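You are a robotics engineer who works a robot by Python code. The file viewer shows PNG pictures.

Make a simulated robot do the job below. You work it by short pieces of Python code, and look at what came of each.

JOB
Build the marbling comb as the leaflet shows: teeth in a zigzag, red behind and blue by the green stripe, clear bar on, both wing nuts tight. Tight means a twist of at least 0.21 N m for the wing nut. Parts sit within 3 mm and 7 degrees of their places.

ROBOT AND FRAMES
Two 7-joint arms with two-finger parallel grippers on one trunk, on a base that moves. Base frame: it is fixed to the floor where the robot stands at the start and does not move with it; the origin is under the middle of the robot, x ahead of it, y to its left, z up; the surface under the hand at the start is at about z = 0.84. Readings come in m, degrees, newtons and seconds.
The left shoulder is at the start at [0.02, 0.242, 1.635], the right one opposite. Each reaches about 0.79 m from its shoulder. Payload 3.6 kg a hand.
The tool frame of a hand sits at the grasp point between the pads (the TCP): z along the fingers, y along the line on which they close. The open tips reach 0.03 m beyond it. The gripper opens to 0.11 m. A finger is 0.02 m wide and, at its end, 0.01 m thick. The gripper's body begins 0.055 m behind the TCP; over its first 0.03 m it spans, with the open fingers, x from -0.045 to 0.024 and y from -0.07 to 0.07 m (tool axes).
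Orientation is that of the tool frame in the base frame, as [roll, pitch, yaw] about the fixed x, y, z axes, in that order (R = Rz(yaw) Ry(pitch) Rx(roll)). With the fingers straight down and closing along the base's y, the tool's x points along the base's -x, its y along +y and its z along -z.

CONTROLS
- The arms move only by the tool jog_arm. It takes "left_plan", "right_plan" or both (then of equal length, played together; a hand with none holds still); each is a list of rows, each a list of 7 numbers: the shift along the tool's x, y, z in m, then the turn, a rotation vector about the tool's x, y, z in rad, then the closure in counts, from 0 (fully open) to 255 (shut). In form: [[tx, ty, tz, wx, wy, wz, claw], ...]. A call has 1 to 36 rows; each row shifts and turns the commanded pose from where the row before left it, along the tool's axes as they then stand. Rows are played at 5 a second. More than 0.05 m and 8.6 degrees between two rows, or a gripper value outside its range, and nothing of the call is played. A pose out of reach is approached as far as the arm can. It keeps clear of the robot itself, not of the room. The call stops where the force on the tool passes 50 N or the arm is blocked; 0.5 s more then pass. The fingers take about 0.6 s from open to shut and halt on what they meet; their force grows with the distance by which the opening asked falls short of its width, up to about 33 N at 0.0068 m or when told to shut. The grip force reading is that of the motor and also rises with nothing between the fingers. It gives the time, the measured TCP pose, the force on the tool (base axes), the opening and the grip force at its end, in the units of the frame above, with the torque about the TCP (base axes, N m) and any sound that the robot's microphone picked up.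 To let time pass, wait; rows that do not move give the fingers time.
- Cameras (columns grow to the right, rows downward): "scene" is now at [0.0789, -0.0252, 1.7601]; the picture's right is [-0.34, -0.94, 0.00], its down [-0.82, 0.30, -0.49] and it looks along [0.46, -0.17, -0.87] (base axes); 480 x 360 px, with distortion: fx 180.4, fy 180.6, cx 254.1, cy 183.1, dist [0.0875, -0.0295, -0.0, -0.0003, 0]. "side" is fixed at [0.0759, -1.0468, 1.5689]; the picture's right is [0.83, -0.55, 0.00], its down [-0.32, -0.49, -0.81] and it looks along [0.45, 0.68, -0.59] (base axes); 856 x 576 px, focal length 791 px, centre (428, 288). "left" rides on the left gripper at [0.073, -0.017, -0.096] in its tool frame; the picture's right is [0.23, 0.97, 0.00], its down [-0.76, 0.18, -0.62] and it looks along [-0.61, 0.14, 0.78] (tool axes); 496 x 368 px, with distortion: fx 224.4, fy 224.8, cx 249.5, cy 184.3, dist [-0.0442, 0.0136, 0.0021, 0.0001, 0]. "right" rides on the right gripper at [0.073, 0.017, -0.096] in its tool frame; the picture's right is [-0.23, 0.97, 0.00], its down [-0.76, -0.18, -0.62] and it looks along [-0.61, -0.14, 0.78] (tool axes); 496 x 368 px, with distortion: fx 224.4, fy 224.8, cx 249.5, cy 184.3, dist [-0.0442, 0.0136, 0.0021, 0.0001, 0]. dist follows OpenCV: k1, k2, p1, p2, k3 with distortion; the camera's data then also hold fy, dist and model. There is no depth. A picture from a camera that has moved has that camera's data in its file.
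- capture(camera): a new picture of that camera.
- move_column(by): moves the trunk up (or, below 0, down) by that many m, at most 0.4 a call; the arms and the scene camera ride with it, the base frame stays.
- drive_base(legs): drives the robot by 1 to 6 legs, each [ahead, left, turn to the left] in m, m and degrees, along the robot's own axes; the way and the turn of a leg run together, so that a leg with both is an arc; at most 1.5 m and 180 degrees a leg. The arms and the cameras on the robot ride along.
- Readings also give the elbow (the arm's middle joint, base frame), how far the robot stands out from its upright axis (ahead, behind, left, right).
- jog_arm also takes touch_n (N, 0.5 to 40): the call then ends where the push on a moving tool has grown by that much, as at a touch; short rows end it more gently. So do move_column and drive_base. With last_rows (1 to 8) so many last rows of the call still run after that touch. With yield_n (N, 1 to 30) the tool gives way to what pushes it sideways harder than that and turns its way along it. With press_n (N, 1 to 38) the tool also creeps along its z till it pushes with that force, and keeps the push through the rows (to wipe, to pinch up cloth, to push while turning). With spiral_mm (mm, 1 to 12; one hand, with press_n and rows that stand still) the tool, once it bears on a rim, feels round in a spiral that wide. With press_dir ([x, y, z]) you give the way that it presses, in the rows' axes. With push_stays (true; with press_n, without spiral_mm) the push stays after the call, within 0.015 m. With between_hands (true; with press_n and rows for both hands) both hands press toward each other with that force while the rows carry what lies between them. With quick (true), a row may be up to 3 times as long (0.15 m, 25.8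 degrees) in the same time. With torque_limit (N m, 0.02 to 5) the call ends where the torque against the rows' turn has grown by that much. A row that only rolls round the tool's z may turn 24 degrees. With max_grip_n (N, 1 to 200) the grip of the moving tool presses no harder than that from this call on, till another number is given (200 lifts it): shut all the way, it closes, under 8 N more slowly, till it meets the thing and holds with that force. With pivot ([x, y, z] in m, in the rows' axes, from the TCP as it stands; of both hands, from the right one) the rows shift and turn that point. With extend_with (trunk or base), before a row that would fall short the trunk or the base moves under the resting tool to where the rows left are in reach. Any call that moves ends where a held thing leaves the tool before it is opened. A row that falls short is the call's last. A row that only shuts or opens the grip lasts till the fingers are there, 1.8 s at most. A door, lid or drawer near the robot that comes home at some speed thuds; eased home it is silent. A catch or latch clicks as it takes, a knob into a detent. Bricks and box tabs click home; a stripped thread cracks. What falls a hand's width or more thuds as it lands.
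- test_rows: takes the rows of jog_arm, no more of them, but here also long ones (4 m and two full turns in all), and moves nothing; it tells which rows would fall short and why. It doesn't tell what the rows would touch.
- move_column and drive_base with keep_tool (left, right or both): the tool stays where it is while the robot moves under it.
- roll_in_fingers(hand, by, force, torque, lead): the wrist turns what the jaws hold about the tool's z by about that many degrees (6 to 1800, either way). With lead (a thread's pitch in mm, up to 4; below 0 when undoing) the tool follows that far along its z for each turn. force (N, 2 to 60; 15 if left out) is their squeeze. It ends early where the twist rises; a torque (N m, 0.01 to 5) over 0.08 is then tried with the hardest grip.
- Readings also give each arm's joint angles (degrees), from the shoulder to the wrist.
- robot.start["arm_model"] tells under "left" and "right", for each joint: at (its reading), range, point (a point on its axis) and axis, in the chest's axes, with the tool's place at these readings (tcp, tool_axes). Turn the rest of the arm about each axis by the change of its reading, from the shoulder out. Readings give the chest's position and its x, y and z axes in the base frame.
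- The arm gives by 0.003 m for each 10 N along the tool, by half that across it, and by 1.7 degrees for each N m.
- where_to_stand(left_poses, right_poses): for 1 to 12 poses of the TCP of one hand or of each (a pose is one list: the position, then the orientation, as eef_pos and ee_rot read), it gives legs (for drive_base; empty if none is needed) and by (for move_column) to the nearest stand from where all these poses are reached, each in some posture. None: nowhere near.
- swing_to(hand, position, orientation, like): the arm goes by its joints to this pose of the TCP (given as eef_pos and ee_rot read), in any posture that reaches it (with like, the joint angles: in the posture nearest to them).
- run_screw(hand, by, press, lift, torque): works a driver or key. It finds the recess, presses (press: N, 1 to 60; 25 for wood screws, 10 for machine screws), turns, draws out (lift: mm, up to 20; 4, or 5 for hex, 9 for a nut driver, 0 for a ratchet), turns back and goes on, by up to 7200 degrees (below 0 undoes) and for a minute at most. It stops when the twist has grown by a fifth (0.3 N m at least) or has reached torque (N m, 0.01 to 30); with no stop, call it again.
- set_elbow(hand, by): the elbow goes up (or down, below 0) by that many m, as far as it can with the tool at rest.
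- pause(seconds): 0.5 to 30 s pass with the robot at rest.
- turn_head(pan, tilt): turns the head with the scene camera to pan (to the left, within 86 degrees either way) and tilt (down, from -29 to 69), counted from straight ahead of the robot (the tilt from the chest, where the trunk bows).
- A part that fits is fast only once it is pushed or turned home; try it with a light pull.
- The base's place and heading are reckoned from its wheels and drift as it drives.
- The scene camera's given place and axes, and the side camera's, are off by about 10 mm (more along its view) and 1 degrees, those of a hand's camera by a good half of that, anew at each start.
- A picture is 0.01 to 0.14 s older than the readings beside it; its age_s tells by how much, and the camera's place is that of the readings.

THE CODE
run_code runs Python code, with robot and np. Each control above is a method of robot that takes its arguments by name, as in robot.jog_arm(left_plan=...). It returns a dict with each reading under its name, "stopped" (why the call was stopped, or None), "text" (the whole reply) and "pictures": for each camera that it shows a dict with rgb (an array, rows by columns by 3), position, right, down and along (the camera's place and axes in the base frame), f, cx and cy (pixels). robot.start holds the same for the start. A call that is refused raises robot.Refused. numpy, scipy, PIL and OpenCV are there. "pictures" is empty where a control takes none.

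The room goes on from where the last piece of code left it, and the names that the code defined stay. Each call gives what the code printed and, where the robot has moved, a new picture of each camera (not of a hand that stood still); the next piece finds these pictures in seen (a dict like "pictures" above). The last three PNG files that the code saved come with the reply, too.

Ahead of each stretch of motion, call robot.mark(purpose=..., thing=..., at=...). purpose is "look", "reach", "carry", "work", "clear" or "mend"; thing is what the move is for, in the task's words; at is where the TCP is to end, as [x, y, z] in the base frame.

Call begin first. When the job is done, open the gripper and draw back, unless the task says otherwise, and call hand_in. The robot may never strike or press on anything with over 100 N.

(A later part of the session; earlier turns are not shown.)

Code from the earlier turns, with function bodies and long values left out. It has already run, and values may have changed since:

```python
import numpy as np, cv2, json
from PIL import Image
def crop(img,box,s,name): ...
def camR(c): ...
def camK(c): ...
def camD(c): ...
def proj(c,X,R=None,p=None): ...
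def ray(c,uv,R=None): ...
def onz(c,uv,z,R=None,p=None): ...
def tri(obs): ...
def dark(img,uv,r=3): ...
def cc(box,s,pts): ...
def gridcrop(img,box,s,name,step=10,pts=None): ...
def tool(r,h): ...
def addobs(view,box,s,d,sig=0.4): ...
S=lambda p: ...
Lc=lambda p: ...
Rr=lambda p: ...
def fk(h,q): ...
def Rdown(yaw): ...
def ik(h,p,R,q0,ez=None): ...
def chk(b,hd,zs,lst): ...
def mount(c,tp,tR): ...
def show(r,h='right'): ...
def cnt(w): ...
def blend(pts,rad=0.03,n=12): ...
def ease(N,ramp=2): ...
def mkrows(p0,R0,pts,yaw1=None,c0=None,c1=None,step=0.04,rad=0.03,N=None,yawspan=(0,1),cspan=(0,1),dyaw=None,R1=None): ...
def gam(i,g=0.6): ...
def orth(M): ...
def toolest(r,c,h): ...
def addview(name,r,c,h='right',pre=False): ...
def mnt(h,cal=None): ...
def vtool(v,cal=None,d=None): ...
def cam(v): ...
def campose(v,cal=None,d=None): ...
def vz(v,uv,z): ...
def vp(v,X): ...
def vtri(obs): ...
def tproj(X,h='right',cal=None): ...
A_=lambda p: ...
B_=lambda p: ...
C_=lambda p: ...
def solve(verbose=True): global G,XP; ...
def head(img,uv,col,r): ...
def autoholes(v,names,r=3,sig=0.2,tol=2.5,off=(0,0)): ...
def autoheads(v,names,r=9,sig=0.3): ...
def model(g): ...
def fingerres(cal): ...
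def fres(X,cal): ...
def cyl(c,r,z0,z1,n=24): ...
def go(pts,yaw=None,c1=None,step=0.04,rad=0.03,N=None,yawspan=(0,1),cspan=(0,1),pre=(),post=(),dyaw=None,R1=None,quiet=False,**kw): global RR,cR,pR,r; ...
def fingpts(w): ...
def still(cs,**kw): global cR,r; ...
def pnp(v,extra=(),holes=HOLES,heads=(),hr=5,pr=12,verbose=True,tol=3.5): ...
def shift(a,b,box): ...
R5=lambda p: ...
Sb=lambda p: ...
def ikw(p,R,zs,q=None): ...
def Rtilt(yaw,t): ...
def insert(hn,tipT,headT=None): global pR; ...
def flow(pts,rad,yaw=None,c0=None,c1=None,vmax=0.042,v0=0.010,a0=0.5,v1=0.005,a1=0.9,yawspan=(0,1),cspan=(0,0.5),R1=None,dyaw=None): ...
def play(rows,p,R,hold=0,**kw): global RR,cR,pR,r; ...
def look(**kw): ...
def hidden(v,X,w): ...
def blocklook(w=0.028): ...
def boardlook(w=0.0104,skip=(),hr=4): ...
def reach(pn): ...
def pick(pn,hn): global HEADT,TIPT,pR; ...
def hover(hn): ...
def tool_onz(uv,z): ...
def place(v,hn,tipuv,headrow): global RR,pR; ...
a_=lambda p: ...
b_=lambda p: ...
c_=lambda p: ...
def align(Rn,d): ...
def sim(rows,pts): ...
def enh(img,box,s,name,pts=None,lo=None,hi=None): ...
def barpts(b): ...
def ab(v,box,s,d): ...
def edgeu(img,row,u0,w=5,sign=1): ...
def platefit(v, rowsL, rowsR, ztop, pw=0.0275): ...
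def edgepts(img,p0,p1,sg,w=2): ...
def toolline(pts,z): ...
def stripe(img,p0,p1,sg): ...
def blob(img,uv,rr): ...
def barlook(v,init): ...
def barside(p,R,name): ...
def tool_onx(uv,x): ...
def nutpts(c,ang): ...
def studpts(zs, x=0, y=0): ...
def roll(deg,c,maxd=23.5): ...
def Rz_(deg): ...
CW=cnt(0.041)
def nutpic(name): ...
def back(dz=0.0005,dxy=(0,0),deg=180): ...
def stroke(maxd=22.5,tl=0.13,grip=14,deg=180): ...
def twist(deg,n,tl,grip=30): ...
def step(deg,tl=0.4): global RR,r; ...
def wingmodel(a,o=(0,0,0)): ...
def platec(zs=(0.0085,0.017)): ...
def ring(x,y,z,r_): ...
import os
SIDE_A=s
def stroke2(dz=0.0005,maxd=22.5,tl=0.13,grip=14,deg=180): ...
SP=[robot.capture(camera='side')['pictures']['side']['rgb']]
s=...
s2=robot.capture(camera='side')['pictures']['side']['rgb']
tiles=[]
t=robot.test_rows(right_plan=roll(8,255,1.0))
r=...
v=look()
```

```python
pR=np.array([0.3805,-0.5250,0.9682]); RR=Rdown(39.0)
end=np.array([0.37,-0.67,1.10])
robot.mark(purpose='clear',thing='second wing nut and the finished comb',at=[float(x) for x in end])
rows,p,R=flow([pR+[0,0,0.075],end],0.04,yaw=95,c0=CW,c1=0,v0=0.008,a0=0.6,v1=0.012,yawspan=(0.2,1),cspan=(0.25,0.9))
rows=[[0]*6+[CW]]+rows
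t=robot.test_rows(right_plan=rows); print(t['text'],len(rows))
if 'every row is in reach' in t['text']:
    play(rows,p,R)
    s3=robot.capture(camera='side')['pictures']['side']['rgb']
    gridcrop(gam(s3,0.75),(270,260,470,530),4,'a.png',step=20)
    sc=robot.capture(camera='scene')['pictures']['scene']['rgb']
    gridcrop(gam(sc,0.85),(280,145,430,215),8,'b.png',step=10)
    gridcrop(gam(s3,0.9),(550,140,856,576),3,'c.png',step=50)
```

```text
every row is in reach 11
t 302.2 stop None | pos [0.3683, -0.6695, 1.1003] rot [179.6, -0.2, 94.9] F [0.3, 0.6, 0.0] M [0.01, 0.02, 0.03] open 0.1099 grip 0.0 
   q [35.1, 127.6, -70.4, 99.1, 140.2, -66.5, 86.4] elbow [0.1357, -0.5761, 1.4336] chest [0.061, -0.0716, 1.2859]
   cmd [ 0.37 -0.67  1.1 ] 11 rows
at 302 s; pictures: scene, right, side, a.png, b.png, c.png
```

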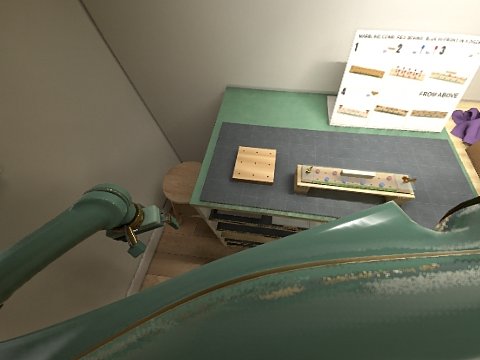

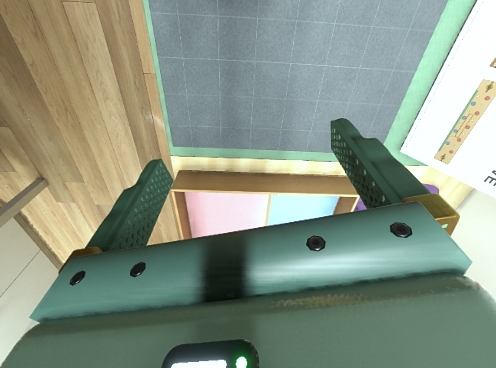

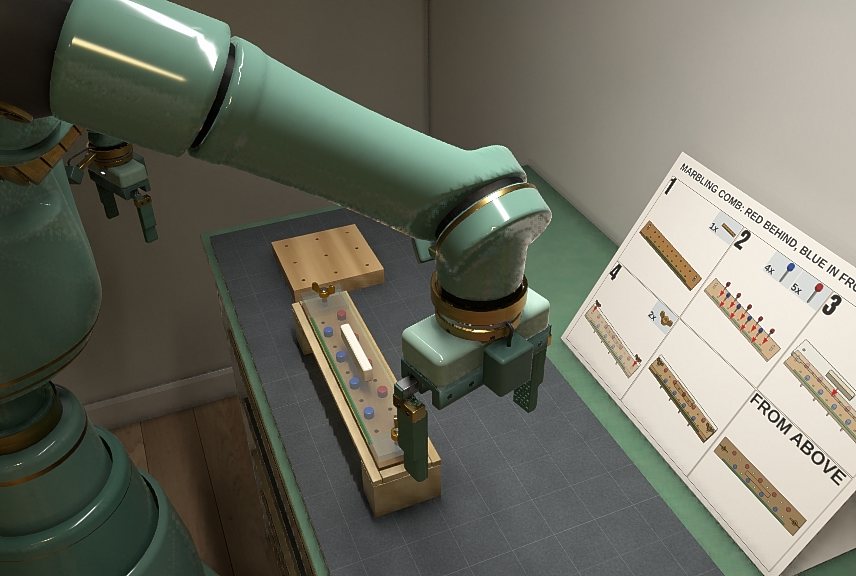

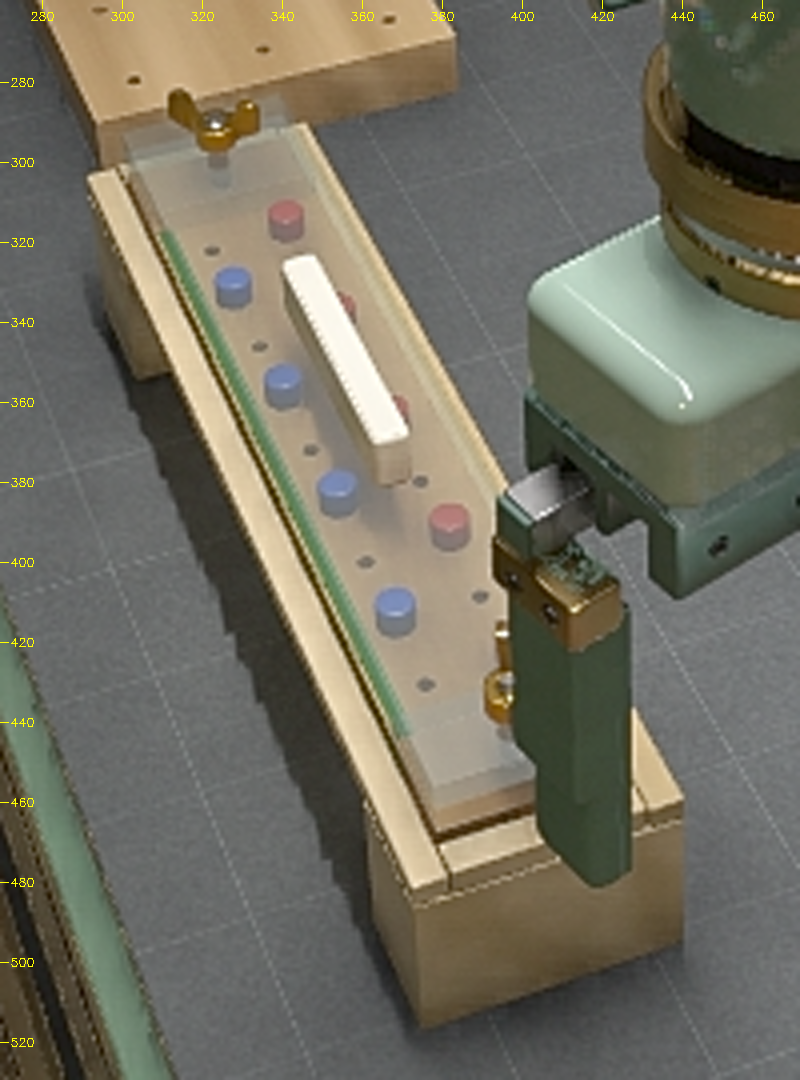

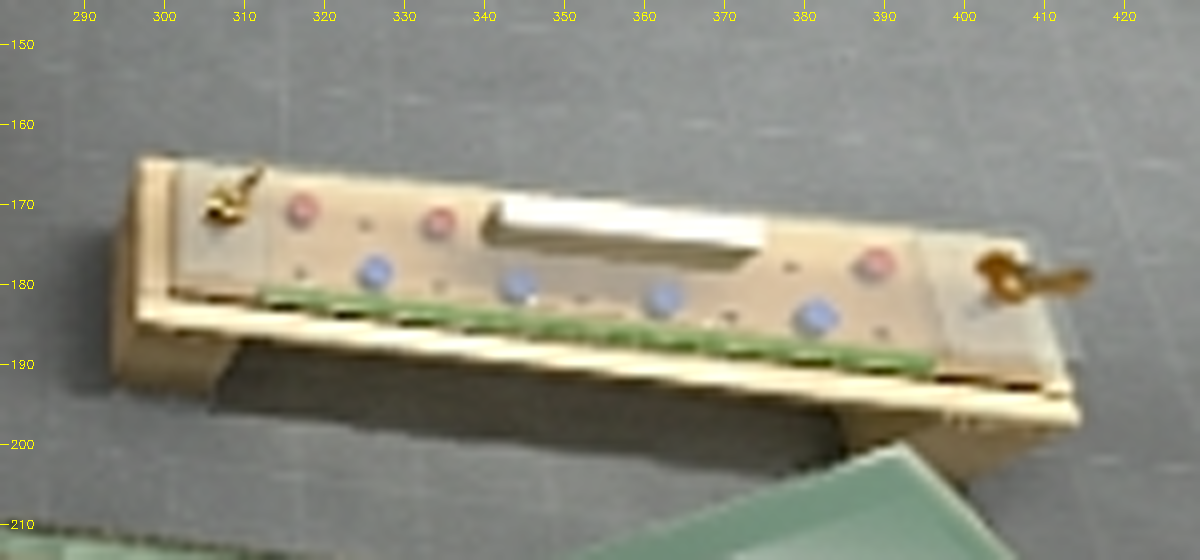

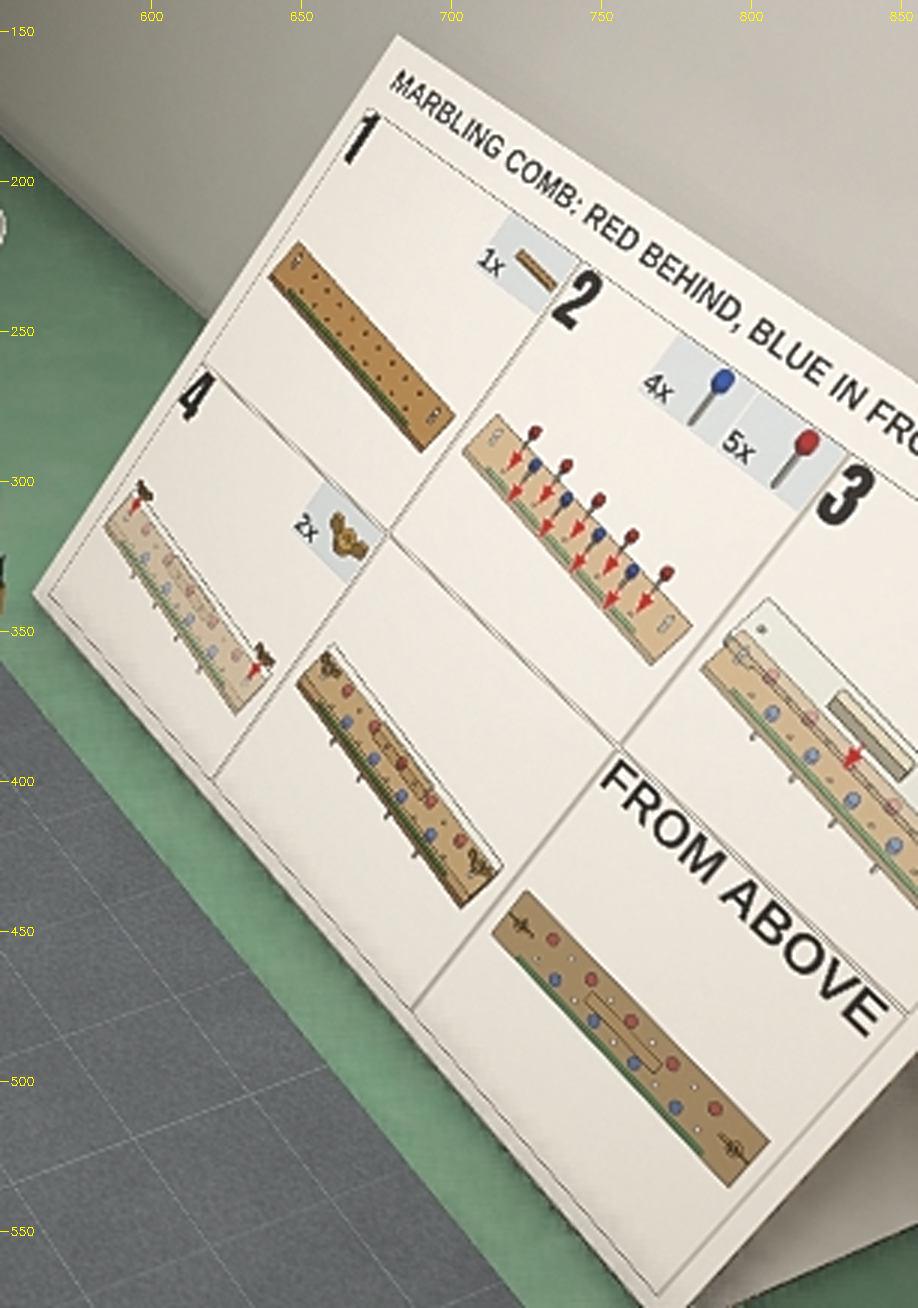

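Request:
hand_in()

```text
Handed in.
```

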